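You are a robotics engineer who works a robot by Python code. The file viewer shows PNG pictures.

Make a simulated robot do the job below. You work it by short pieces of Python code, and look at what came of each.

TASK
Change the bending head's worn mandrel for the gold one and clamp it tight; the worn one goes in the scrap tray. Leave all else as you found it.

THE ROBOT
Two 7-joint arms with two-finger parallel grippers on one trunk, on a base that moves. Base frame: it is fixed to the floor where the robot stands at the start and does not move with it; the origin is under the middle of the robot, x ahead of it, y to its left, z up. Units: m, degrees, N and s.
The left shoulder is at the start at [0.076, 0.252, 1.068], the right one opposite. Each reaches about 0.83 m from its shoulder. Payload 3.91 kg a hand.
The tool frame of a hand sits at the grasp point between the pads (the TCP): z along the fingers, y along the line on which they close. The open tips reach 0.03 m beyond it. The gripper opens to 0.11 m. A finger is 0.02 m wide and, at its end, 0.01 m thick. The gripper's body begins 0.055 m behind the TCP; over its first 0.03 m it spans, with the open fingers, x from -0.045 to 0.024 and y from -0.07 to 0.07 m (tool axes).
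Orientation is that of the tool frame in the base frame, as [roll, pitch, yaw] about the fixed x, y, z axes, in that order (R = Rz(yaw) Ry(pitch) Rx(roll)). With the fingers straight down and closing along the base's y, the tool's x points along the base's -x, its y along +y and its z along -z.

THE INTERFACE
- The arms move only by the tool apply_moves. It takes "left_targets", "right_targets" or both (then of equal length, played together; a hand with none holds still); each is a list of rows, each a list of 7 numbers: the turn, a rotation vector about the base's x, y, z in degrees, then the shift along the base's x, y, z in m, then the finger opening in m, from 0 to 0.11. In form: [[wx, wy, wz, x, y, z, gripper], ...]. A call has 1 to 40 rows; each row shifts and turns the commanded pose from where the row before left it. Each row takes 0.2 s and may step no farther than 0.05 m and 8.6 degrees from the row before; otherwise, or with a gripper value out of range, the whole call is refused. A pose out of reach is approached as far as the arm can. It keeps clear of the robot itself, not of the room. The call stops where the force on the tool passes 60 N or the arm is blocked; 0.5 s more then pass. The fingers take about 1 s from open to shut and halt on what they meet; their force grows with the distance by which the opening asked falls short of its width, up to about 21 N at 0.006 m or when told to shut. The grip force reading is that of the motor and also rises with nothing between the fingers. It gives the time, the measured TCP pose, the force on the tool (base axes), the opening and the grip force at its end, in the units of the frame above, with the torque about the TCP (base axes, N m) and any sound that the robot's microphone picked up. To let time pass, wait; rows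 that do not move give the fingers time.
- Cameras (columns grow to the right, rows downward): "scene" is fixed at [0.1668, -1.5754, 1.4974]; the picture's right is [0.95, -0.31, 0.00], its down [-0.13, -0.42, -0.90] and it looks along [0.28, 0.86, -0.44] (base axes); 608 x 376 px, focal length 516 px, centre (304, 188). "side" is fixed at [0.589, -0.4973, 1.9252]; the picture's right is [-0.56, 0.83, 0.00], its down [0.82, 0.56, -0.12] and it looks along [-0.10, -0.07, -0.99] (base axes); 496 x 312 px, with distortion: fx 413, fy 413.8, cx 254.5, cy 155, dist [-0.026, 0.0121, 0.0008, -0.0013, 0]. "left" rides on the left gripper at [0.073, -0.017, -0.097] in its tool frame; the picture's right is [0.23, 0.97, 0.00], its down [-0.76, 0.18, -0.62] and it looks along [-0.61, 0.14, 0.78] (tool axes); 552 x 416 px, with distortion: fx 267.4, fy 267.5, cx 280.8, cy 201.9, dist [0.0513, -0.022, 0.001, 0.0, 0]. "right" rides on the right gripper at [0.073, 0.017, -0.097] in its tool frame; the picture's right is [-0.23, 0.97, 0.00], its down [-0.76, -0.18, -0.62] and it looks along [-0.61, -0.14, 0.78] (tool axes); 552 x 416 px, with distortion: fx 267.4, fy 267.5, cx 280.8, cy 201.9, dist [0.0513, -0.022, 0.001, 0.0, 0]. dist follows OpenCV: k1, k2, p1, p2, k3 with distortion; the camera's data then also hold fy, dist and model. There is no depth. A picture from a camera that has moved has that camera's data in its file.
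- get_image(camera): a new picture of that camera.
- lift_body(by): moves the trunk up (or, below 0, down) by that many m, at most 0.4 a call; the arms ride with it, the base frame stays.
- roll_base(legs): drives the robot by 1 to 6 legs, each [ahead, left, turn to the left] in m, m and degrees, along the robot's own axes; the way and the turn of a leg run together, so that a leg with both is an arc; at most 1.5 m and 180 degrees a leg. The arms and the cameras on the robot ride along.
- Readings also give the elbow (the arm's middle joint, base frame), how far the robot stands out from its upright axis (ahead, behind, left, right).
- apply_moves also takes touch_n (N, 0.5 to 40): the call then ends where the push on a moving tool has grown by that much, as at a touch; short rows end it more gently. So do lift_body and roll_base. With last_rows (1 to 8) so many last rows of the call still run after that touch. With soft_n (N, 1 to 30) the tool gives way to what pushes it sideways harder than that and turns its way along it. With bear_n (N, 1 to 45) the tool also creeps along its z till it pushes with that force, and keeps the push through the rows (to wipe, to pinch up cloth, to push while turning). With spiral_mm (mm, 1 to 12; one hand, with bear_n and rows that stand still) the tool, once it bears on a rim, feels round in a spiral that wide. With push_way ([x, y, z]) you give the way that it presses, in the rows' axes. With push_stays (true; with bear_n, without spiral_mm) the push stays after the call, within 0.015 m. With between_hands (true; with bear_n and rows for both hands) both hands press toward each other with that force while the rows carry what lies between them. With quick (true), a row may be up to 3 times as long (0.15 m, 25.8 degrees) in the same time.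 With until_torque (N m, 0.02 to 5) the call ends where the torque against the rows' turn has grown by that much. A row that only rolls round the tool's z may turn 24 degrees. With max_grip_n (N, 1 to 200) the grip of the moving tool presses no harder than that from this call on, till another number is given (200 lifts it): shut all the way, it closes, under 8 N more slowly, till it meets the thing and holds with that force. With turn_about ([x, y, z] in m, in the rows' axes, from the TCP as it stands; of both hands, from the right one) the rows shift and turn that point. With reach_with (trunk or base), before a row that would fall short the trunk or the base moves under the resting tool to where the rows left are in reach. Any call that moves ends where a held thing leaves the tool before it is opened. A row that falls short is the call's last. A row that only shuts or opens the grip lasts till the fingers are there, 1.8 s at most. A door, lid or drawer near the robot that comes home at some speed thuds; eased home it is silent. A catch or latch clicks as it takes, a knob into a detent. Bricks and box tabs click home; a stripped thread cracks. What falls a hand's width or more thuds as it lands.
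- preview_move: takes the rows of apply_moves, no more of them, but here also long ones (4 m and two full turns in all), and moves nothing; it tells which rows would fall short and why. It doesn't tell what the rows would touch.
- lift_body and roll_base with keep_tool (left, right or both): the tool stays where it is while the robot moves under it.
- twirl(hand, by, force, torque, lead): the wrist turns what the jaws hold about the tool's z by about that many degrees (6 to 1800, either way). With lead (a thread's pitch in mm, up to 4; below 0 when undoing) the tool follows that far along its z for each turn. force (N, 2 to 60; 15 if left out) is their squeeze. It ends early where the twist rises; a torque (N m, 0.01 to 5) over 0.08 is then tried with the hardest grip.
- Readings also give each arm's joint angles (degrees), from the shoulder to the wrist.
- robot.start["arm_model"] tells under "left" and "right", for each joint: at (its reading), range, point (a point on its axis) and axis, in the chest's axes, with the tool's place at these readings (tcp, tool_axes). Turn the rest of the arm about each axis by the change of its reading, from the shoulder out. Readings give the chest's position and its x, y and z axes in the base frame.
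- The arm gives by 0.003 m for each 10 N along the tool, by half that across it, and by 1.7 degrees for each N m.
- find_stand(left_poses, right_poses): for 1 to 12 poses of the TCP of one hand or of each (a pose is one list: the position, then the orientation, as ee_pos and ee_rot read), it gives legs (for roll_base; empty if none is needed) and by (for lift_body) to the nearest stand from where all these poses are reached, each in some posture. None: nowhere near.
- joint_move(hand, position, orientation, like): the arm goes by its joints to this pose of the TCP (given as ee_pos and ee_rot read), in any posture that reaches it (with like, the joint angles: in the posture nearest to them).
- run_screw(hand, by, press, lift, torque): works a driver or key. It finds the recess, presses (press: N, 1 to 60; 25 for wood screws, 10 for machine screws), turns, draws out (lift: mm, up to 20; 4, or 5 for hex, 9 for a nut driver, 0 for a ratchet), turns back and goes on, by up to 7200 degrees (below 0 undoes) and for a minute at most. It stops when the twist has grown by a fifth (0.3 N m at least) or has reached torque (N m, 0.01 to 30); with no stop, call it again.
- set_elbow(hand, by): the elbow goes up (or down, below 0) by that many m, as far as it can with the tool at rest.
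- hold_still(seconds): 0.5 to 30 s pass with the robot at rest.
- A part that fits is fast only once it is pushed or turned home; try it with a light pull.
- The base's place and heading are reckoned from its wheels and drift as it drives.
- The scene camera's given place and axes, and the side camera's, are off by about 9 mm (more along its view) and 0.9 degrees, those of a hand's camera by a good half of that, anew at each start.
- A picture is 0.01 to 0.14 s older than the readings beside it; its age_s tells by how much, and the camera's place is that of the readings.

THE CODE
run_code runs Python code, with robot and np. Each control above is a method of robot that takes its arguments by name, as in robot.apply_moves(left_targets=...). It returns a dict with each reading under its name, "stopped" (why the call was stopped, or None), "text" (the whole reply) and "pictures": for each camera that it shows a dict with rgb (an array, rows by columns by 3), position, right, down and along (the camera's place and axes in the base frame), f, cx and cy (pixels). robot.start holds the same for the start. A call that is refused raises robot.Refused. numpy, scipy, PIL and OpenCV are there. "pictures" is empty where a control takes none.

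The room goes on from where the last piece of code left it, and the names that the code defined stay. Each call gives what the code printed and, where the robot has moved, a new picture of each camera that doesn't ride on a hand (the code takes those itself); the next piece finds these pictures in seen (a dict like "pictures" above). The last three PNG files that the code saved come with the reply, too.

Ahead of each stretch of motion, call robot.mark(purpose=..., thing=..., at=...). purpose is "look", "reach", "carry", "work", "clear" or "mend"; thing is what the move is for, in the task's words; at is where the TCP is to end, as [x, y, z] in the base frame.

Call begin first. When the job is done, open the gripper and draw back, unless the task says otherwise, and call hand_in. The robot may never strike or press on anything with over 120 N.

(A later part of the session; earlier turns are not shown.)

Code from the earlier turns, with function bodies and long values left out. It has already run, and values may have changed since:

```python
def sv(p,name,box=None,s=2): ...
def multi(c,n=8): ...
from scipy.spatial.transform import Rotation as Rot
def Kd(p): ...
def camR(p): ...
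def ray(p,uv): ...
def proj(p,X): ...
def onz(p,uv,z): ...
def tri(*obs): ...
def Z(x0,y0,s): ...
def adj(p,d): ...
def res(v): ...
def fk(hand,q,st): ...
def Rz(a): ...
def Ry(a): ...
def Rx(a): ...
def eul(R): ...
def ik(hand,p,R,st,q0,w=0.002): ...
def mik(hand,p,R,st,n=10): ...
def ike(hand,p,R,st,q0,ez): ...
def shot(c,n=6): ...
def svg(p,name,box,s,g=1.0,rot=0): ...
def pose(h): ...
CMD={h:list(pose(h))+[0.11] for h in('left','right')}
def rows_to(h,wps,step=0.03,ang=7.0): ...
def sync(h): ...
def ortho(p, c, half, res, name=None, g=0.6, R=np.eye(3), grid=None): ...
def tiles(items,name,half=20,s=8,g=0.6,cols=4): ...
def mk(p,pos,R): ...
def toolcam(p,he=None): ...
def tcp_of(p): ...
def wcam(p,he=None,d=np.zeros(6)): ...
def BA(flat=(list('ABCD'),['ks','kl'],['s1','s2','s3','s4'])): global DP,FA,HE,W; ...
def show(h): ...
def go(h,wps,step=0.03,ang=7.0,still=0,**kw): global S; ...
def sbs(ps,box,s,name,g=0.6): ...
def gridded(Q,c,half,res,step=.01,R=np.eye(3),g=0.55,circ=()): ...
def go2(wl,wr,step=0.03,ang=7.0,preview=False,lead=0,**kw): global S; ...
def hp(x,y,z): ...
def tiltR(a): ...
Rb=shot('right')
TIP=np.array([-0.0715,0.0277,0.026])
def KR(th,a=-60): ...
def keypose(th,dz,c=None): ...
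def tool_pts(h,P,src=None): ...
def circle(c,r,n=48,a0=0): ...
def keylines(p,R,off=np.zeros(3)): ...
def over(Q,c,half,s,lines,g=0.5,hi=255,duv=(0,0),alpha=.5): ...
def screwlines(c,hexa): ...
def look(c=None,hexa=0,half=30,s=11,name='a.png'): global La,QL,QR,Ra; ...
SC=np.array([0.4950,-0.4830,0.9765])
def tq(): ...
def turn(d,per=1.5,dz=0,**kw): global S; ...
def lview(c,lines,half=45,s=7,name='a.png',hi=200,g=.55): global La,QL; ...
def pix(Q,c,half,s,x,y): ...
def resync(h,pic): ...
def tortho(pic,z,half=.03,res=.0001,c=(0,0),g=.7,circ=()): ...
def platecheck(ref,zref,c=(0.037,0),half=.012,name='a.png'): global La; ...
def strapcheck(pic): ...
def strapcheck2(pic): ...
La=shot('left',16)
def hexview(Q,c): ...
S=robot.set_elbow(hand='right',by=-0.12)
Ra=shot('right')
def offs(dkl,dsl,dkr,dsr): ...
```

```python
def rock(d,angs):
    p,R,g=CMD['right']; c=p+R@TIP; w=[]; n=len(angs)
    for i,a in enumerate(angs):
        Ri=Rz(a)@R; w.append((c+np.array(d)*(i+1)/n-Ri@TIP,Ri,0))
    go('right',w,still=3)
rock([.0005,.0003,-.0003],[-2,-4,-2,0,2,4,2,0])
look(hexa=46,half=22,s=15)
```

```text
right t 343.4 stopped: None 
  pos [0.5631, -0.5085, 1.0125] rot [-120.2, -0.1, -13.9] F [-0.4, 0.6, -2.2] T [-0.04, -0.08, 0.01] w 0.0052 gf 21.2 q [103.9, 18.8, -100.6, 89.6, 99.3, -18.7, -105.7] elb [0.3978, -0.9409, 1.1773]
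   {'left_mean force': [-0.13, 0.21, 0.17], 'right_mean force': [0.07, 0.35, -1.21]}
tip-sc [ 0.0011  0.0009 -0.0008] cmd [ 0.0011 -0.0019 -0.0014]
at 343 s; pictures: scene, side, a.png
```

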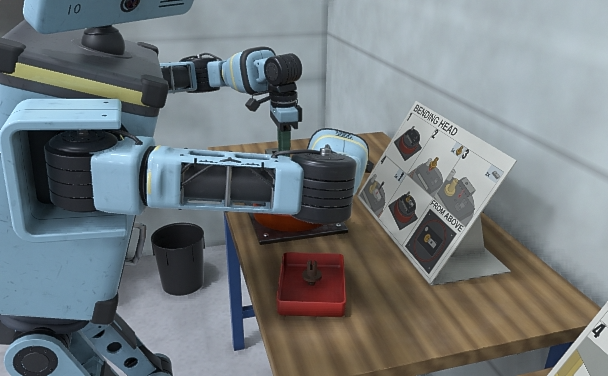

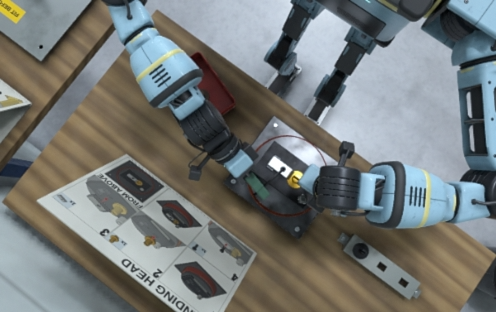

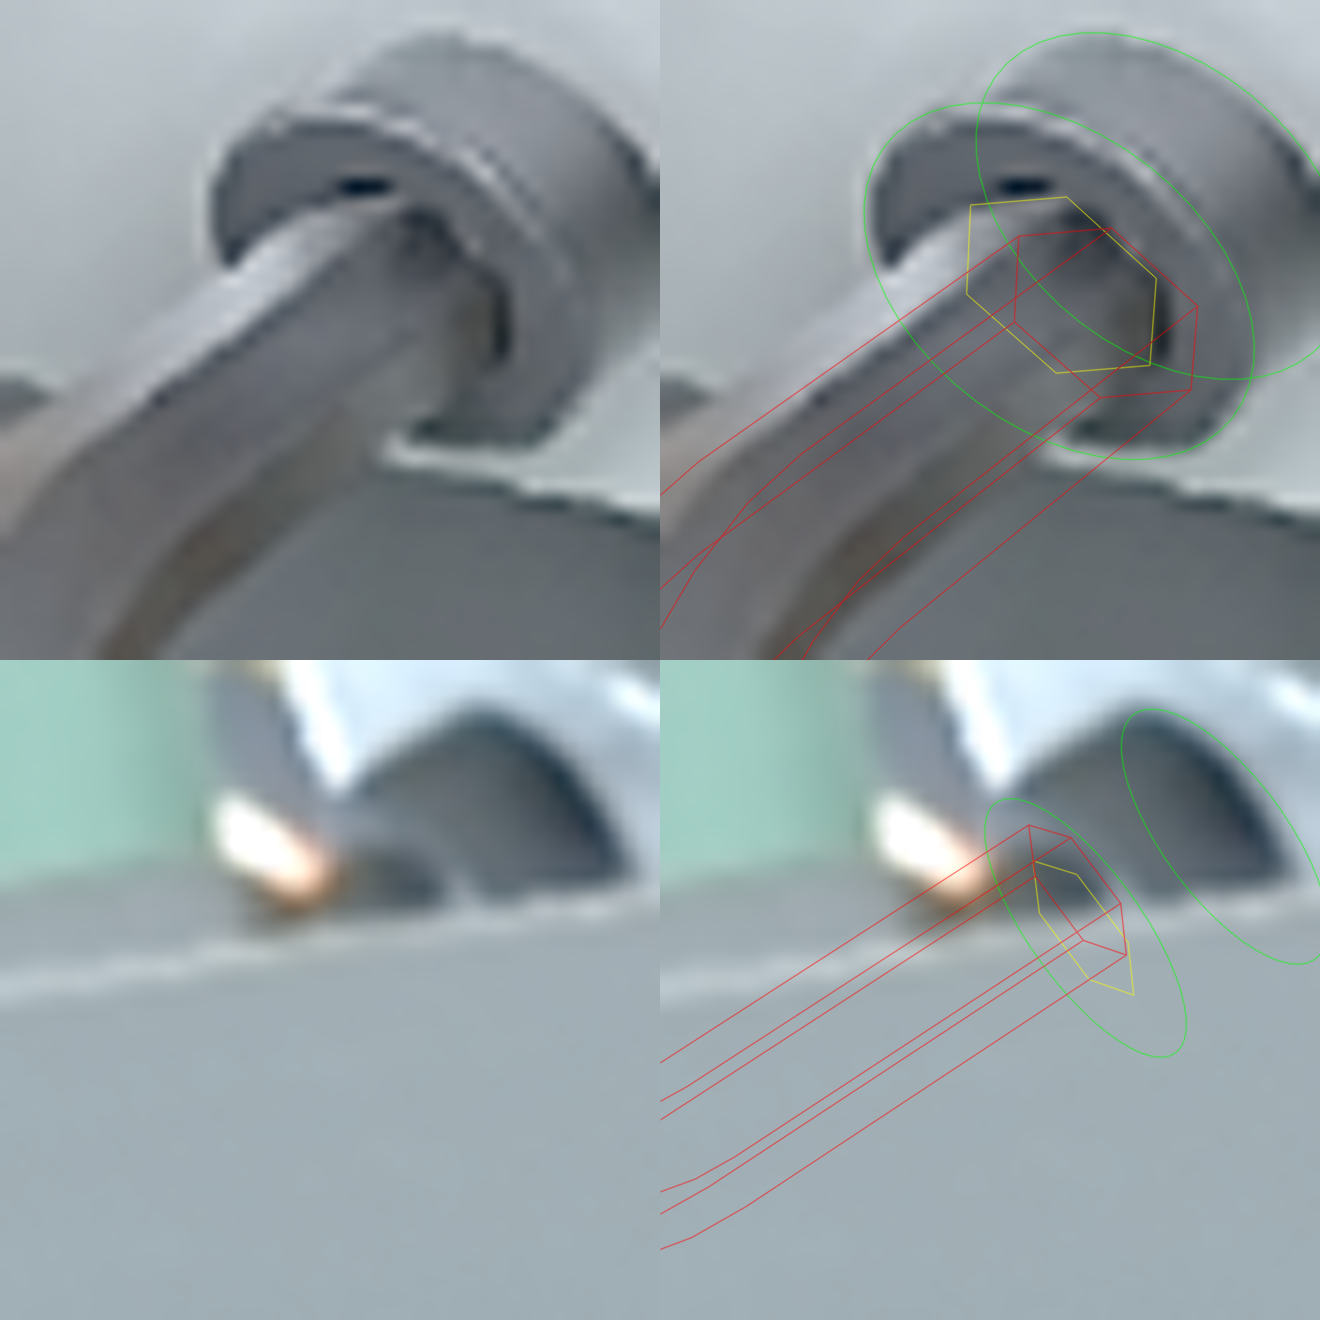

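```python
go('right',[(CMD['right'][0]+[0,0,-.0065],None,0)],step=0.0008,touch_n=4)
p,R=pose('right'); dep=(p+R@TIP-SC)[2]; print(dep)
if dep<-0.003:
    for i in range(6):
        m=turn(-4,per=2)
        if abs(m)>0.4 or S['stopped']: break
look(hexa=46)
```

```text
right t 345.4 stopped: stopped in row 7 (right hand): the force on the tool changed by as much as was asked; the commanded pose now lies on the row's line, as far along as the tool got 
  pos [0.5632, -0.5078, 1.0101] rot [-120.0, 0.4, -13.8] F [-0.6, 0.3, 0.6] T [0.0, 0.04, -0.01] w 0.0052 gf 21.1 q [102.9, 18.9, -99.8, 89.2, 99.9, -19.1, -106.8] elb [0.3995, -0.9411, 1.1696]
-0.0028888421800337127
tip-sc [ 0.001   0.0007 -0.0018] cmd [ 0.0011 -0.0019 -0.0034]
at 345 s; pictures: scene, side, a.png
```

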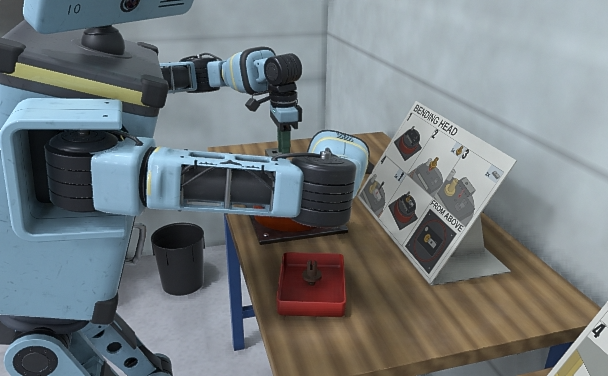

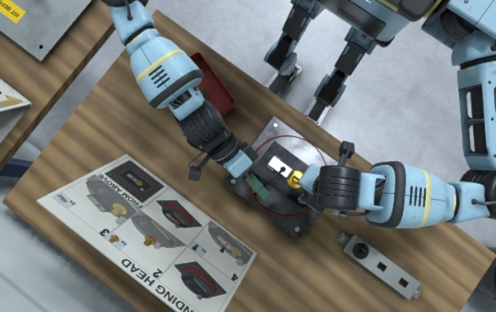

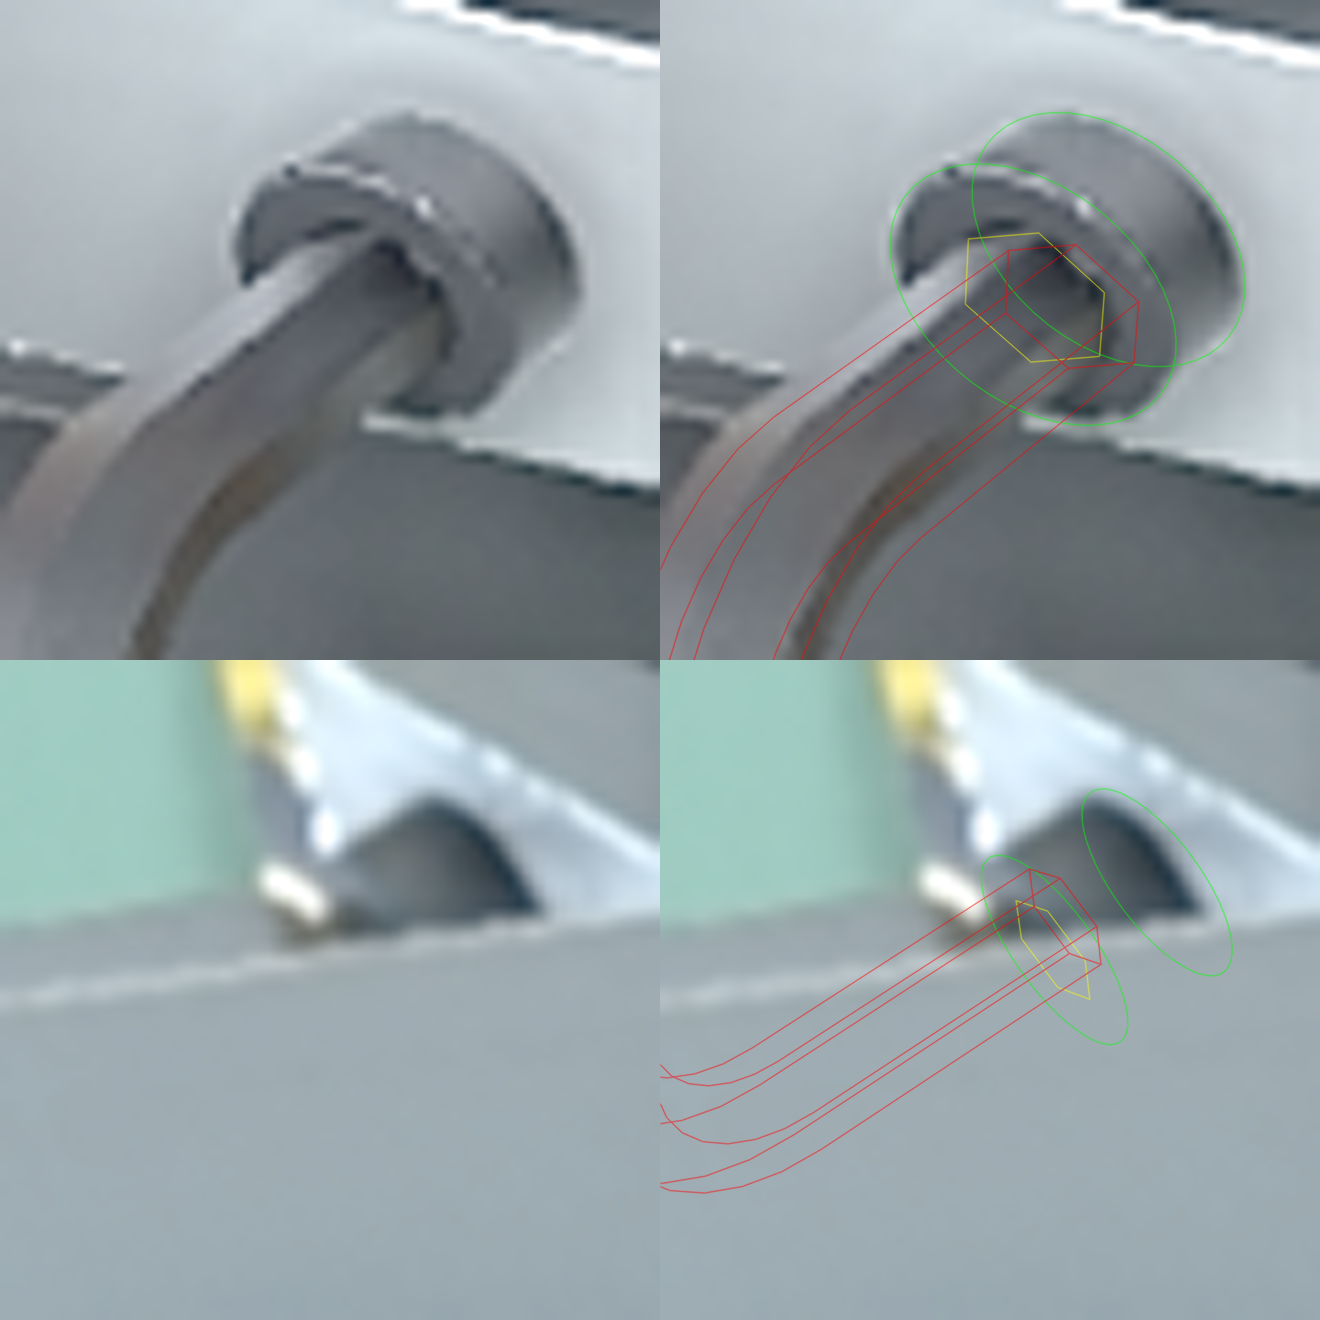

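```python
turn(-3,per=1,dz=-0.002)
for i in range(5):
    m=turn(-4,per=2)
    if abs(m)>0.4 or S['stopped']: break
look(hexa=46)
```

```text
th 163.3 M [-0.01 -0.05  0.16] F [2.6 1.2 3.4] Ttcp [0.13 0.08 0.  ] w 0.0052 tip [ 1.7 -0.6 -4.4]  
th 159.0 M [-0.02 -0.03  0.2 ] F [2.  1.  2.9] Ttcp [0.12 0.08 0.07] w 0.0052 tip [ 2.6 -0.8 -4. ]  
th 155.3 M [-0.04  0.02  0.25] F [2.4 2.  2. ] Ttcp [0.11 0.05 0.04] w 0.0052 tip [ 1.5  1.  -3. ]  
th 151.2 M [-0.17 -0.09  0.3 ] F [3.  2.3 2.8] Ttcp [ 0.03 -0.04  0.04] w 0.0052 tip [ 1.6  0.5 -3.7]  
th 147.3 M [-0.04 -0.06  0.25] F [1.1 2.1 0.3] Ttcp [ 0.05 -0.08  0.08] w 0.0052 tip [ 1.5 -0.1 -4.2]  
th 143.2 M [-0.13  0.    0.35] F [3.5 3.3 1.9] Ttcp [ 0.09 -0.03  0.  ] w 0.0052 tip [ 1.3 -0.2 -4.1]  
tip-sc [ 0.0019  0.0001 -0.0036] cmd [ 0.0011 -0.0019 -0.0054]
at 350 s; pictures: scene, side, a.png
```

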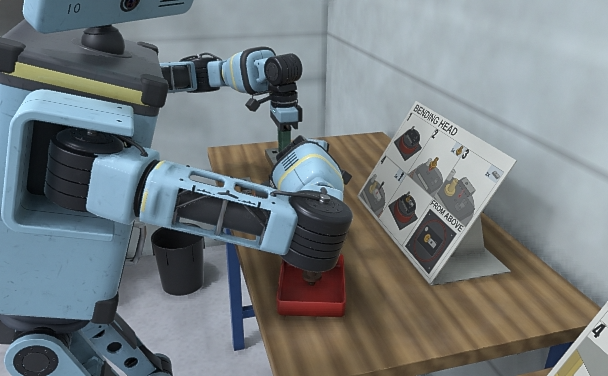

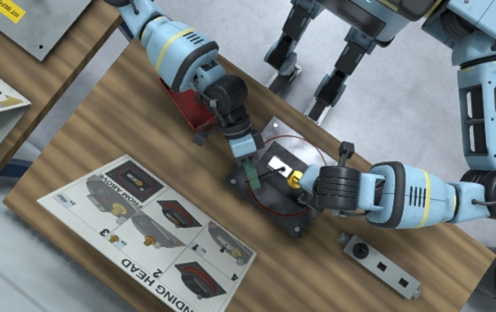

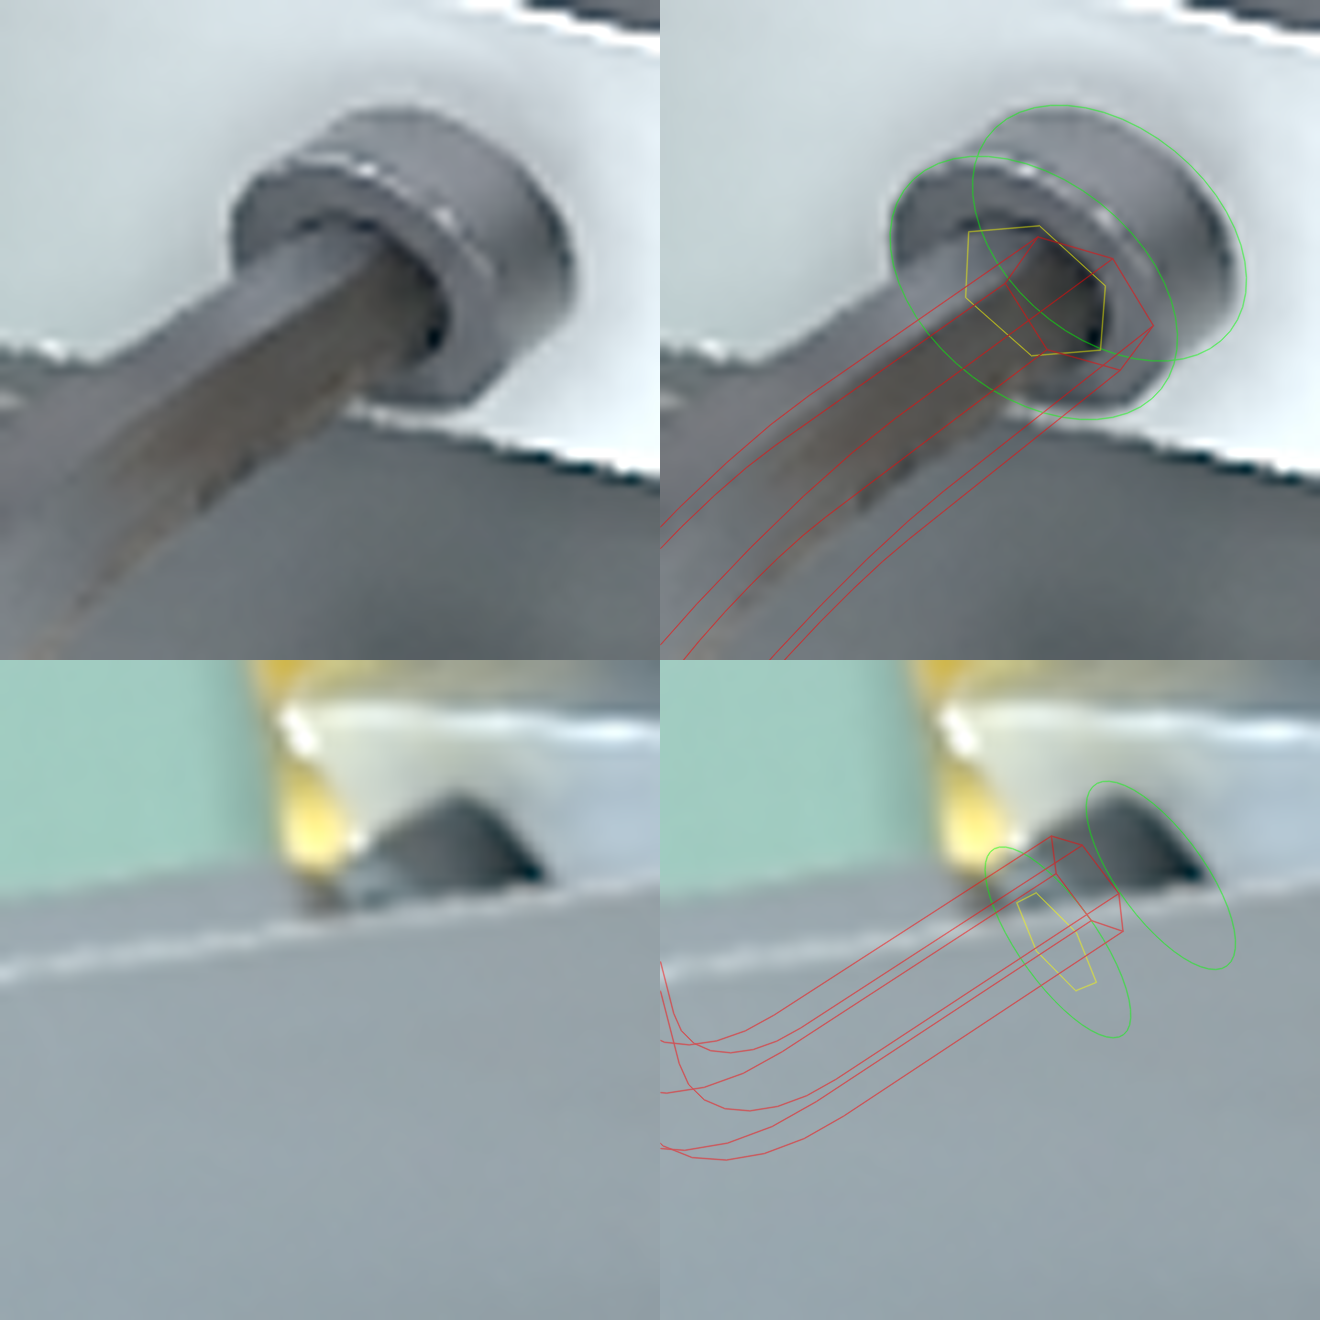

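```python
turn(-6,per=2)
go('right',[(None,None,0)],still=4); tq()
```

```text
th 137.5 M [-0.15 -0.02  0.4 ] F [2.8 2.2 1.6] Ttcp [ 0.02 -0.05  0.14] w 0.0053 tip [ 2.7  0.1 -3.8]  
right t 352.2 stopped: None 
  pos [0.5441, -0.538, 1.0097] rot [-119.8, -0.1, -42.7] F [4.1, 2.5, 2.4] T [0.05, -0.03, 0.07] w 0.0052 gf 21.3 q [88.4, 22.5, -85.9, 109.0, 25.9, -48.3, -35.1] elb [0.3742, -0.9612, 1.1]
   {'left_mean force': [0.22, -0.02, 0.02], 'right_mean force': [3.77, 2.06, 2.04]}
th 137.3 M [-0.14  0.01  0.37] F [3.77 2.06 2.04] Ttcp [ 0.05 -0.03  0.07] w 0.0052 tip [ 2.6 -0.1 -3.9]
at 352 s; pictures: scene, side
```

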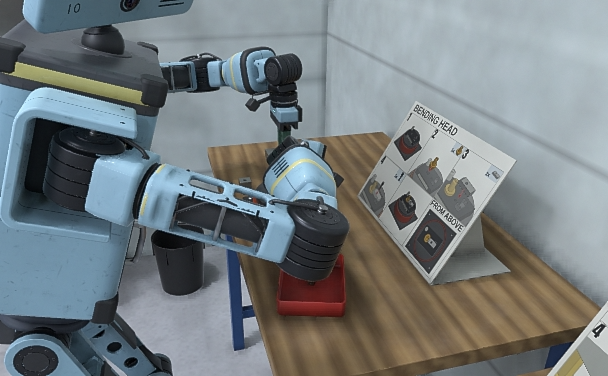

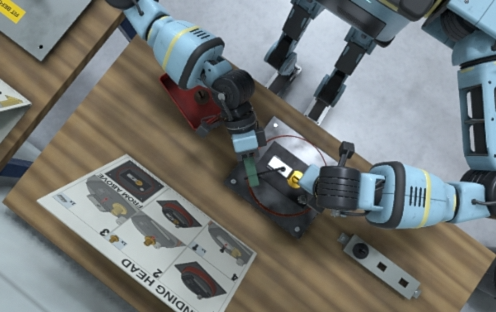

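```python
turn(-8,per=2)
go('right',[(None,None,0)],still=3); tq(); print(S['text'][-300:])
```

```text
th 129.3 M [-0.14  0.06  0.49] F [5.1 1.3 2.3] Ttcp [ 0.05 -0.04  0.13] w 0.0053 tip [ 2.8  0.5 -4.5]  
right t 354.3 stopped: None 
  pos [0.5362, -0.5435, 1.0087] rot [-119.6, 0.1, -50.7] F [4.9, 2.4, 1.7] T [0.05, -0.05, 0.09] w 0.0052 gf 21.0 q [85.4, 21.1, -84.3, 112.2, 18.7, -58.6, -28.1] elb [0.3714, -0.9532, 1.0848]
   {'left_mean force': [0.2, 0.3, 0.03], 'right_mean force': [5.65, 2.59, 2.01]}
th 129.3 M [-0.17  0.08  0.53] F [5.65 2.59 2.01] Ttcp [ 0.05 -0.05  0.09] w 0.0052 tip [ 2.8  0.5 -4.6]  
t the tool's z of: [170.0, -230.0]
trunk travel left (down, up): [-0.463, 0.052]
robot x, y, heading: [0.0374, -0.6082, -0.7]
stands out: [0.529, 0.28, 0.547, 0.402]
chest position: [0.0594, -0.607, 1.2134]
chest axes: [[0.9485, -0.0098, -0.3165], [0.0103, 0.9999, -0.0002], [0.3165, -0.003, 0.9486]]
at 354 s; pictures: scene, side
```

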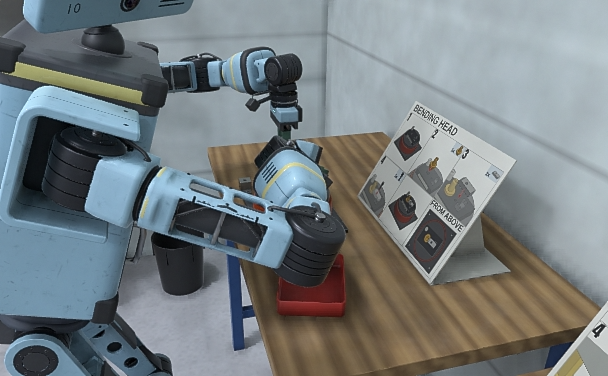

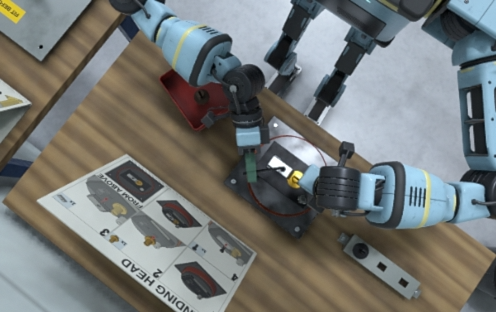

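```python
robot.mark(purpose='clear',thing='clamp screw',at=[0.537,-0.543,1.03])
turn(2,per=1,dz=0.0008)
go('right',[(CMD['right'][0]+[0,0,.022],None,0)],step=0.0025)
look(hexa=12); sbs([Rb,Ra],(235,120,345,270),4,'c.png'); sv(La,'l.png')
```

```text
th 130.8 M [-0.03 -0.02  0.02] F [0.8 2.7 0.4] Ttcp [ 0.09 -0.03 -0.14] w 0.0053 tip [ 2.2  0.5 -6.1]  
right t 357.1 stopped: None 
  pos [0.5353, -0.5384, 1.0229] rot [-120.8, -0.7, -48.2] F [-1.3, 7.5, -16.2] T [-0.4, -0.12, 0.25] w 0.0079 gf 20.7 q [88.2, 21.0, -84.0, 112.5, 23.7, -58.2, -31.1] elb [0.3758, -0.9552, 1.1015]
tip-sc [-0.0004  0.0036  0.0092] cmd [ 0.0011 -0.0019  0.0174]
at 357 s; pictures: scene, side, a.png, c.png, l.png
```

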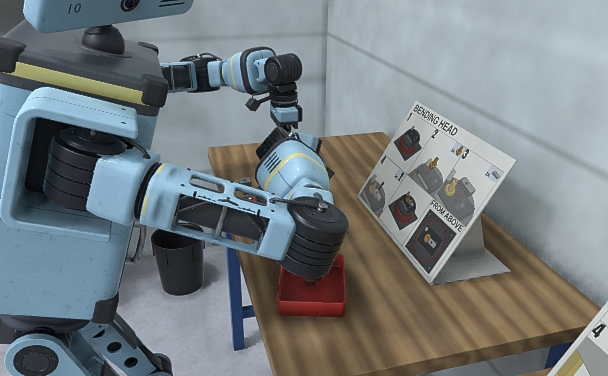

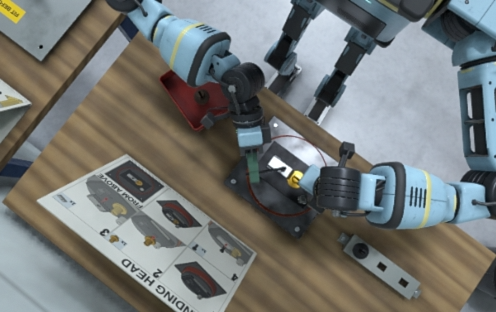

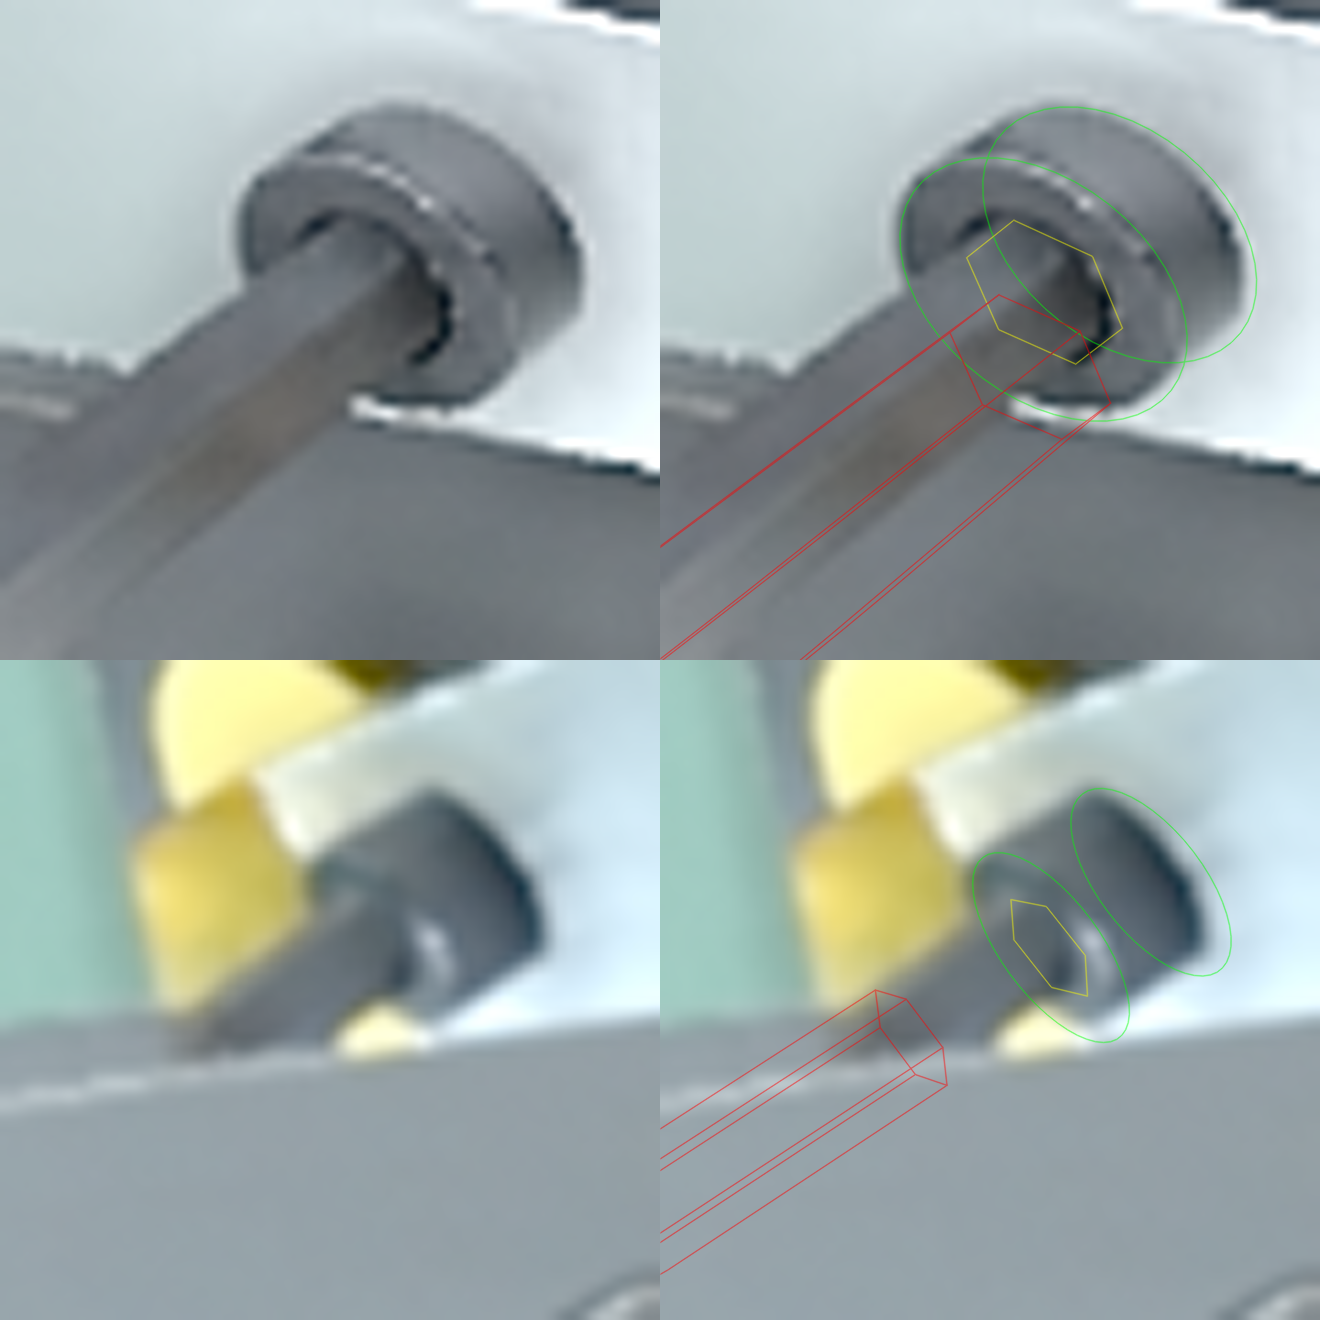

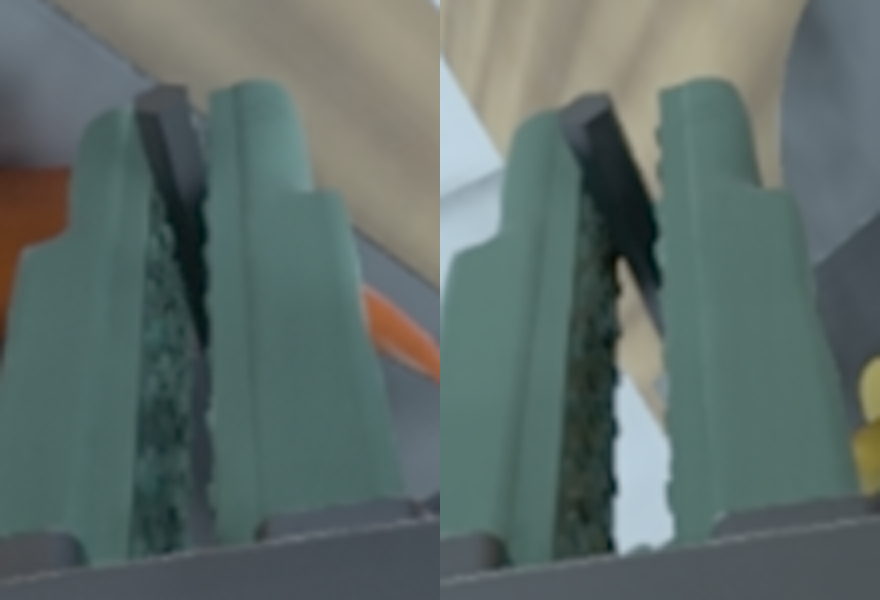

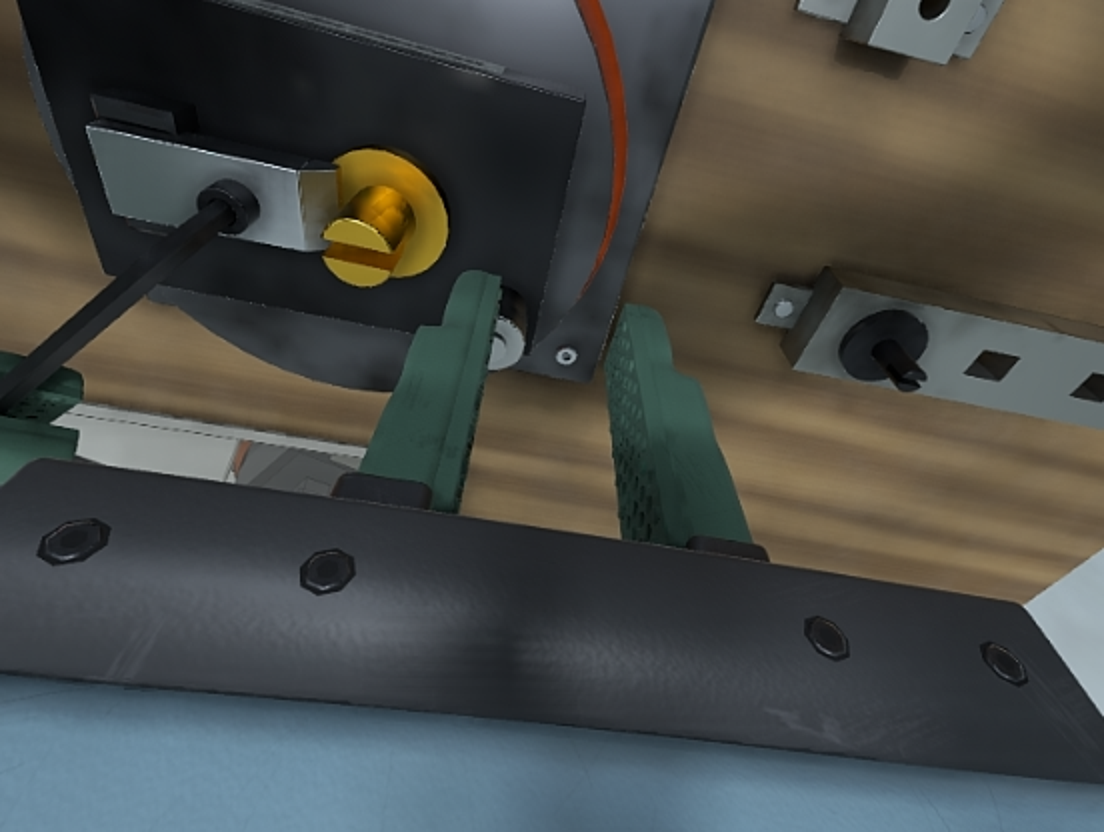

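```python
robot.mark(purpose='mend',thing='hex key',at=[0.537,-0.543,1.01])
go('right',[(CMD['right'][0]+[0,0,-.014],None,0)],step=0.0025,still=2); tq()
go('right',[(CMD['right'][0]+[0,0,-.004],None,0)],step=0.002,still=3); tq()
look(hexa=12); sbs([Rb,Ra],(235,120,345,270),4,'c.png')
```

```text
right t 358.7 stopped: None 
  pos [0.5363, -0.5447, 1.0155] rot [-120.3, -0.4, -48.4] F [-1.3, -1.6, -3.2] T [-0.27, -0.06, 0.25] w 0.0054 gf 21.7 q [87.0, 21.7, -84.2, 112.2, 22.2, -56.9, -30.9] elb [0.3738, -0.9581, 1.0927]
   {'left_mean force': [0.21, -0.34, 0.19], 'right_mean force': [-1.74, -2.09, -4.09]}
th 131.6 M [0.05 0.04 0.06] F [-1.74 -2.09 -4.09] Ttcp [-0.27 -0.06  0.25] w 0.0054 tip [ 0.3 -2.8  1.5]  
right t 359.8 stopped: None 
  pos [0.5379, -0.5443, 1.0146] rot [-120.1, -0.2, -48.5] F [-0.9, -2.8, -1.3] T [-0.17, 0.0, 0.23] w 0.0055 gf 21.1 q [86.6, 21.7, -84.2, 112.0, 21.8, -56.6, -30.7] elb [0.3734, -0.9594, 1.0922]
   {'left_mean force': [-0.23, -0.18, -0.03], 'right_mean force': [-0.79, -3.08, -0.94]}
th 131.5 M [0.   0.01 0.06] F [-0.79 -3.08 -0.94] Ttcp [-0.17  0.    0.23] w 0.0055 tip [ 2.1 -2.1  0.8]  
tip-sc [ 0.0023 -0.0017  0.0012] cmd [ 0.0011 -0.0019 -0.0006]
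at 360 s; pictures: scene, side, a.png, c.png
```

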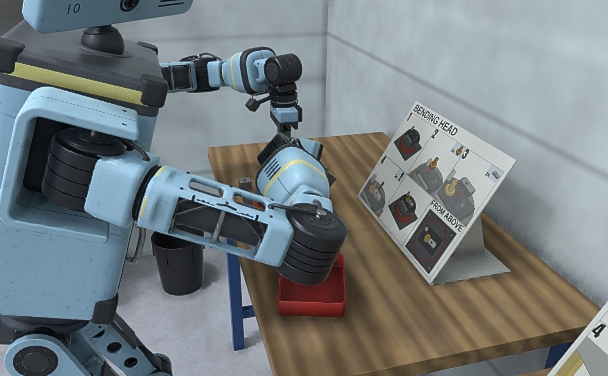

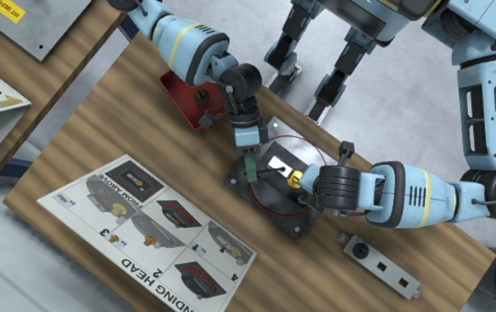

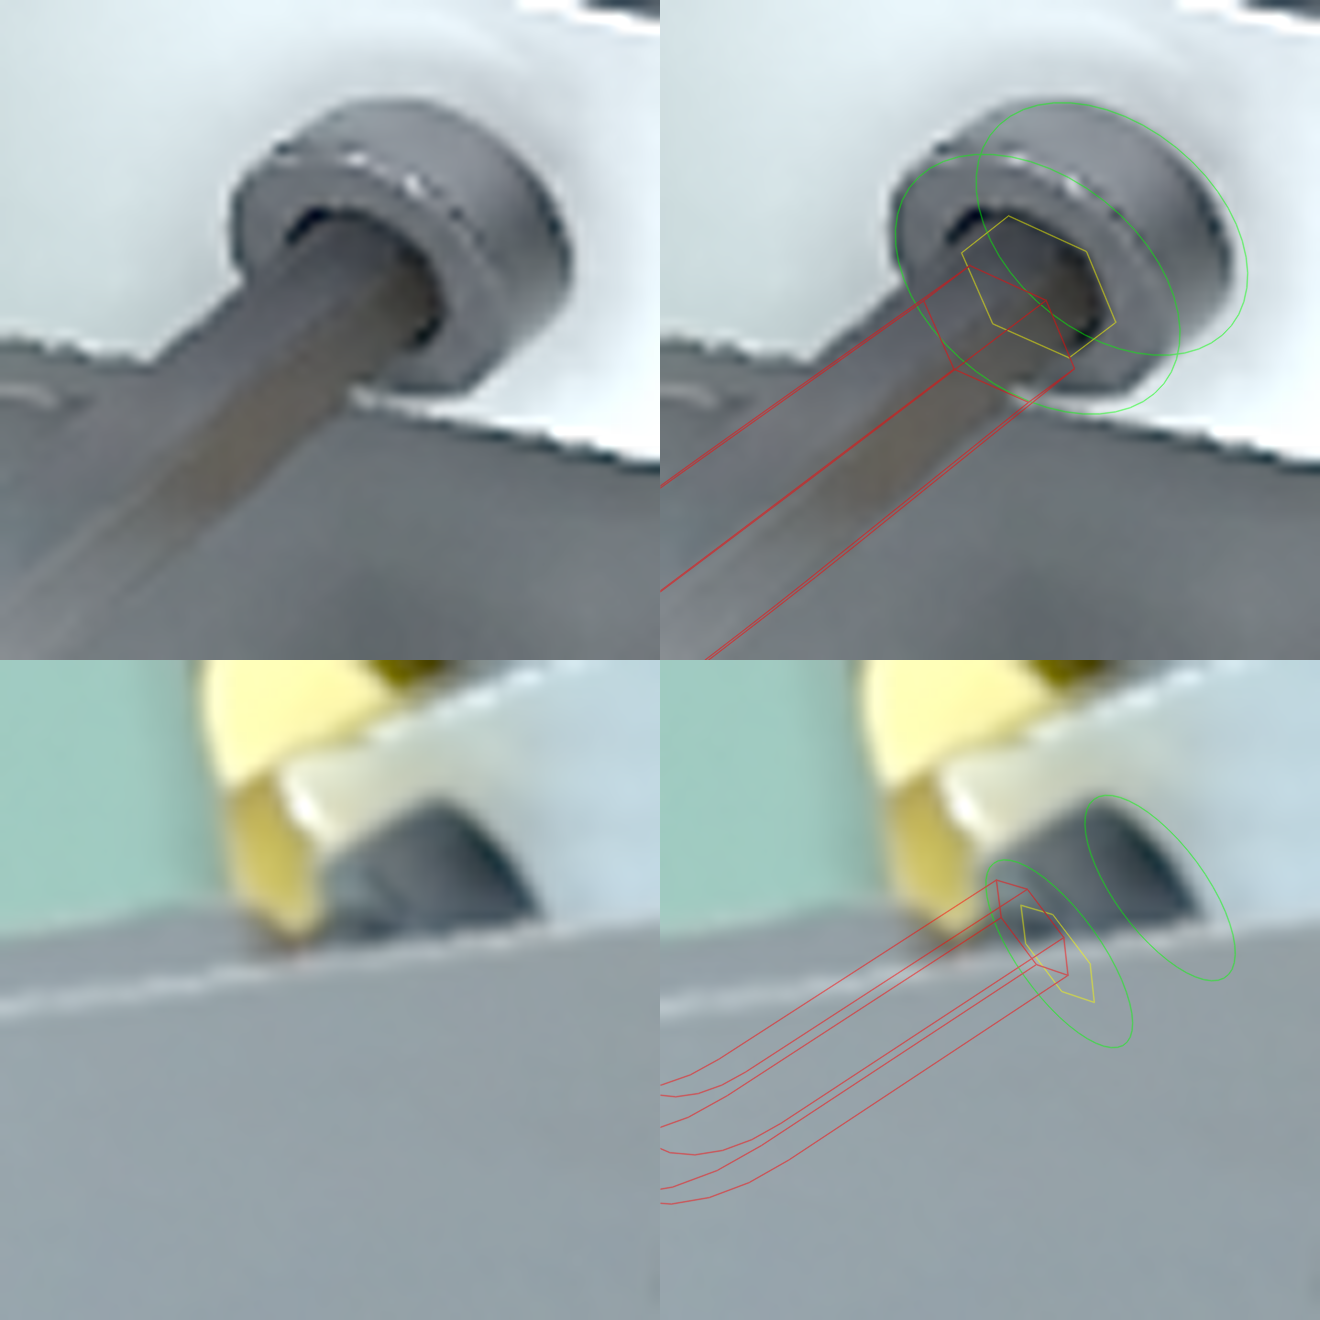

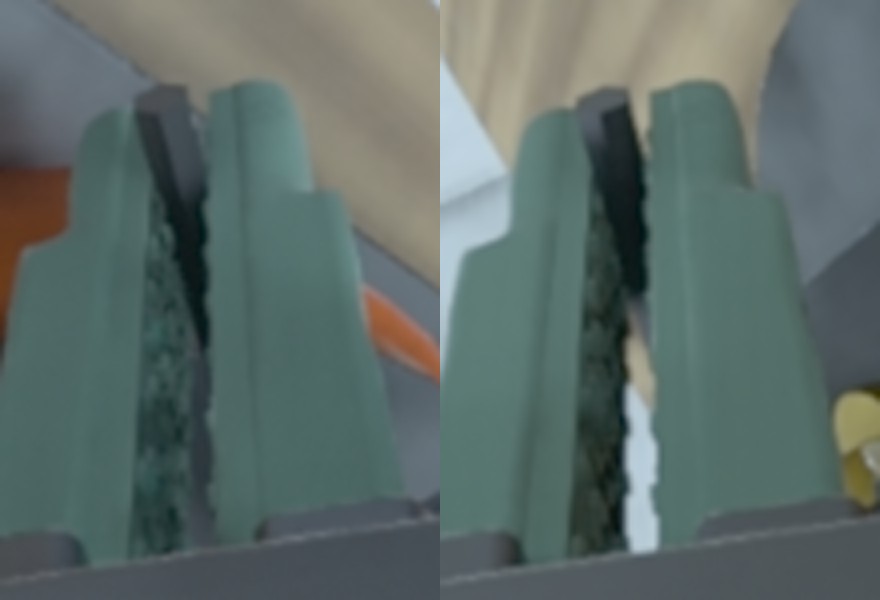

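```python
def ease(dz):
    global S
    p,R=pose('right'); F=np.array(S.get('right_mean force',S['right_ft_force'])); M=np.array(S['right_ft_torque'])+np.cross(-(R@TIP),F)
    p,R,g=CMD['right']; c=p+R@TIP+np.r_[np.clip(F[:2]*.00035,-.0012,.0012),dz]
    M=np.sign(M)*np.maximum(np.abs(M)-.04,0); R1_=Rot.from_rotvec(np.radians(np.clip(M*[6,6,3],-1.5,1.5))).as_matrix()@R
    rows,end=rows_to('right',[(c-R1_@TIP,R1_,0)]); S=robot.apply_moves(right_targets=rows+[[0]*7]*2); CMD['right']=end; tq()
ease(0)
for i in range(6):
    ease(0.0015)
    if S['right_mean force'][2]<-5 or (i>=2 and np.linalg.norm(S['right_mean force'])<0.8): break
look(hexa=12)
```

```text
th 131.3 M [0.01 0.03 0.09] F [ 0.17 -1.81 -2.22] Ttcp [-0.19 -0.07  0.15] w 0.0054 tip [ 2.  -2.3  0.5]  
th 131.3 M [-0.05 -0.07  0.06] F [ 1.43 -1.26 -2.17] Ttcp [-0.23 -0.21  0.03] w 0.0054 tip [ 1.8 -2.5  0.5]  
th 131.4 M [0.01 0.02 0.1 ] F [-0.55  0.61 -6.43] Ttcp [-0.35 -0.22  0.11] w 0.0053 tip [ 0.5 -1.9  0.6]  
tip-sc [ 0.001  -0.0018  0.0011] cmd [ 0.0014 -0.0041  0.0024]
at 362 s; pictures: scene, side, a.png
```

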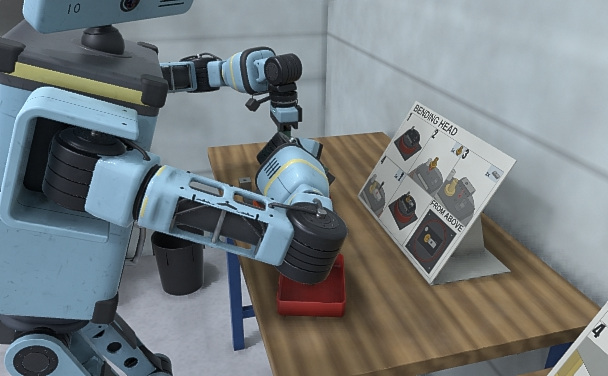

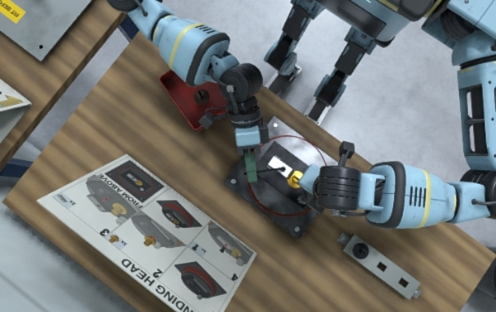

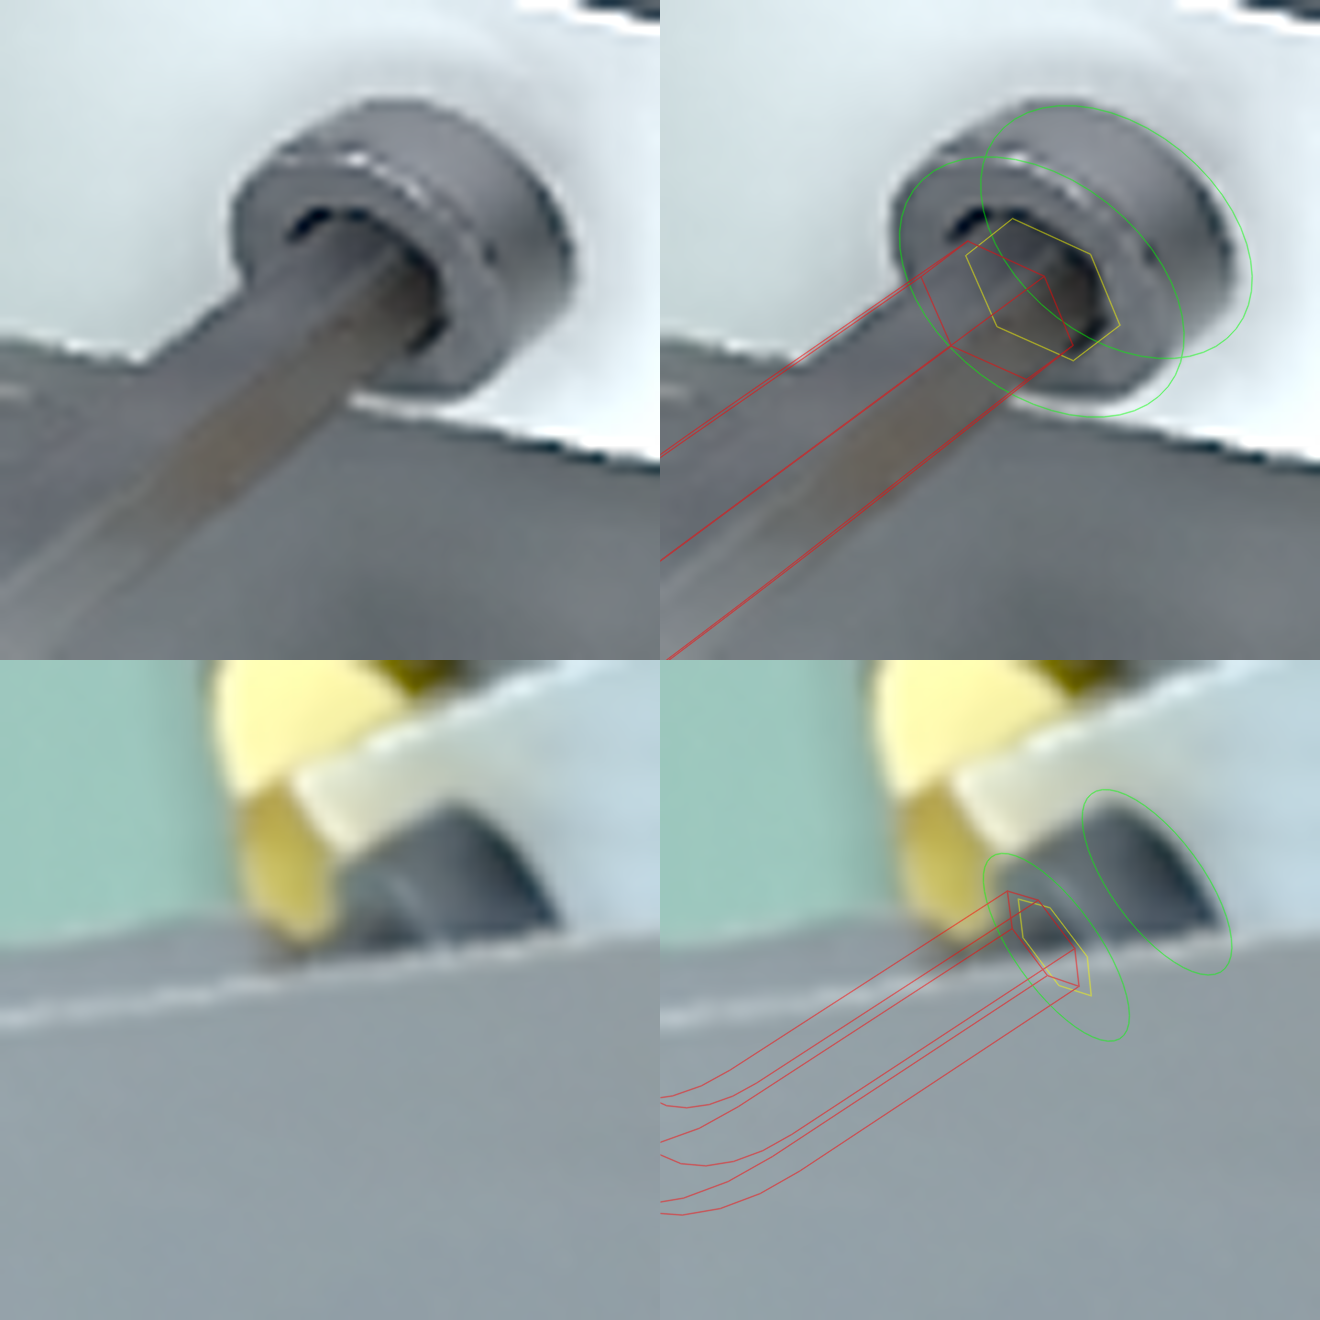

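```python
for i in range(4):
    m=turn(1.0,per=1)
    if m<-0.1 or S['right_ft_force'][2]>-1.5: break
go('right',[(None,None,0)],still=2); tq()
look(hexa=12)
```

```text
th 132.4 M [-0.02 -0.02 -0.04] F [-0.1 -0.4 -0.1] Ttcp [-0.04 -0.02 -0.02] w 0.0054 tip [-0.2 -2.2  4.2]  
right t 363.3 stopped: None 
  pos [0.5386, -0.5447, 1.0166] rot [-120.0, 0.1, -47.4] F [-0.7, -0.4, -1.0] T [-0.02, -0.02, -0.01] w 0.0054 gf 21.4 q [87.0, 22.1, -84.0, 112.0, 22.9, -55.5, -31.5] elb [0.375, -0.9602, 1.0946]
   {'left_mean force': [0.32, -0.07, -0.07], 'right_mean force': [-0.22, 0.19, -0.14]}
th 132.6 M [-0.02 -0.02 -0.01] F [-0.22  0.19 -0.14] Ttcp [-0.02 -0.02 -0.01] w 0.0054 tip [ 1.5 -3.2  3.2]  
tip-sc [ 0.0015 -0.0024  0.0038] cmd [ 0.0014 -0.0041  0.0024]
at 363 s; pictures: scene, side, a.png
```

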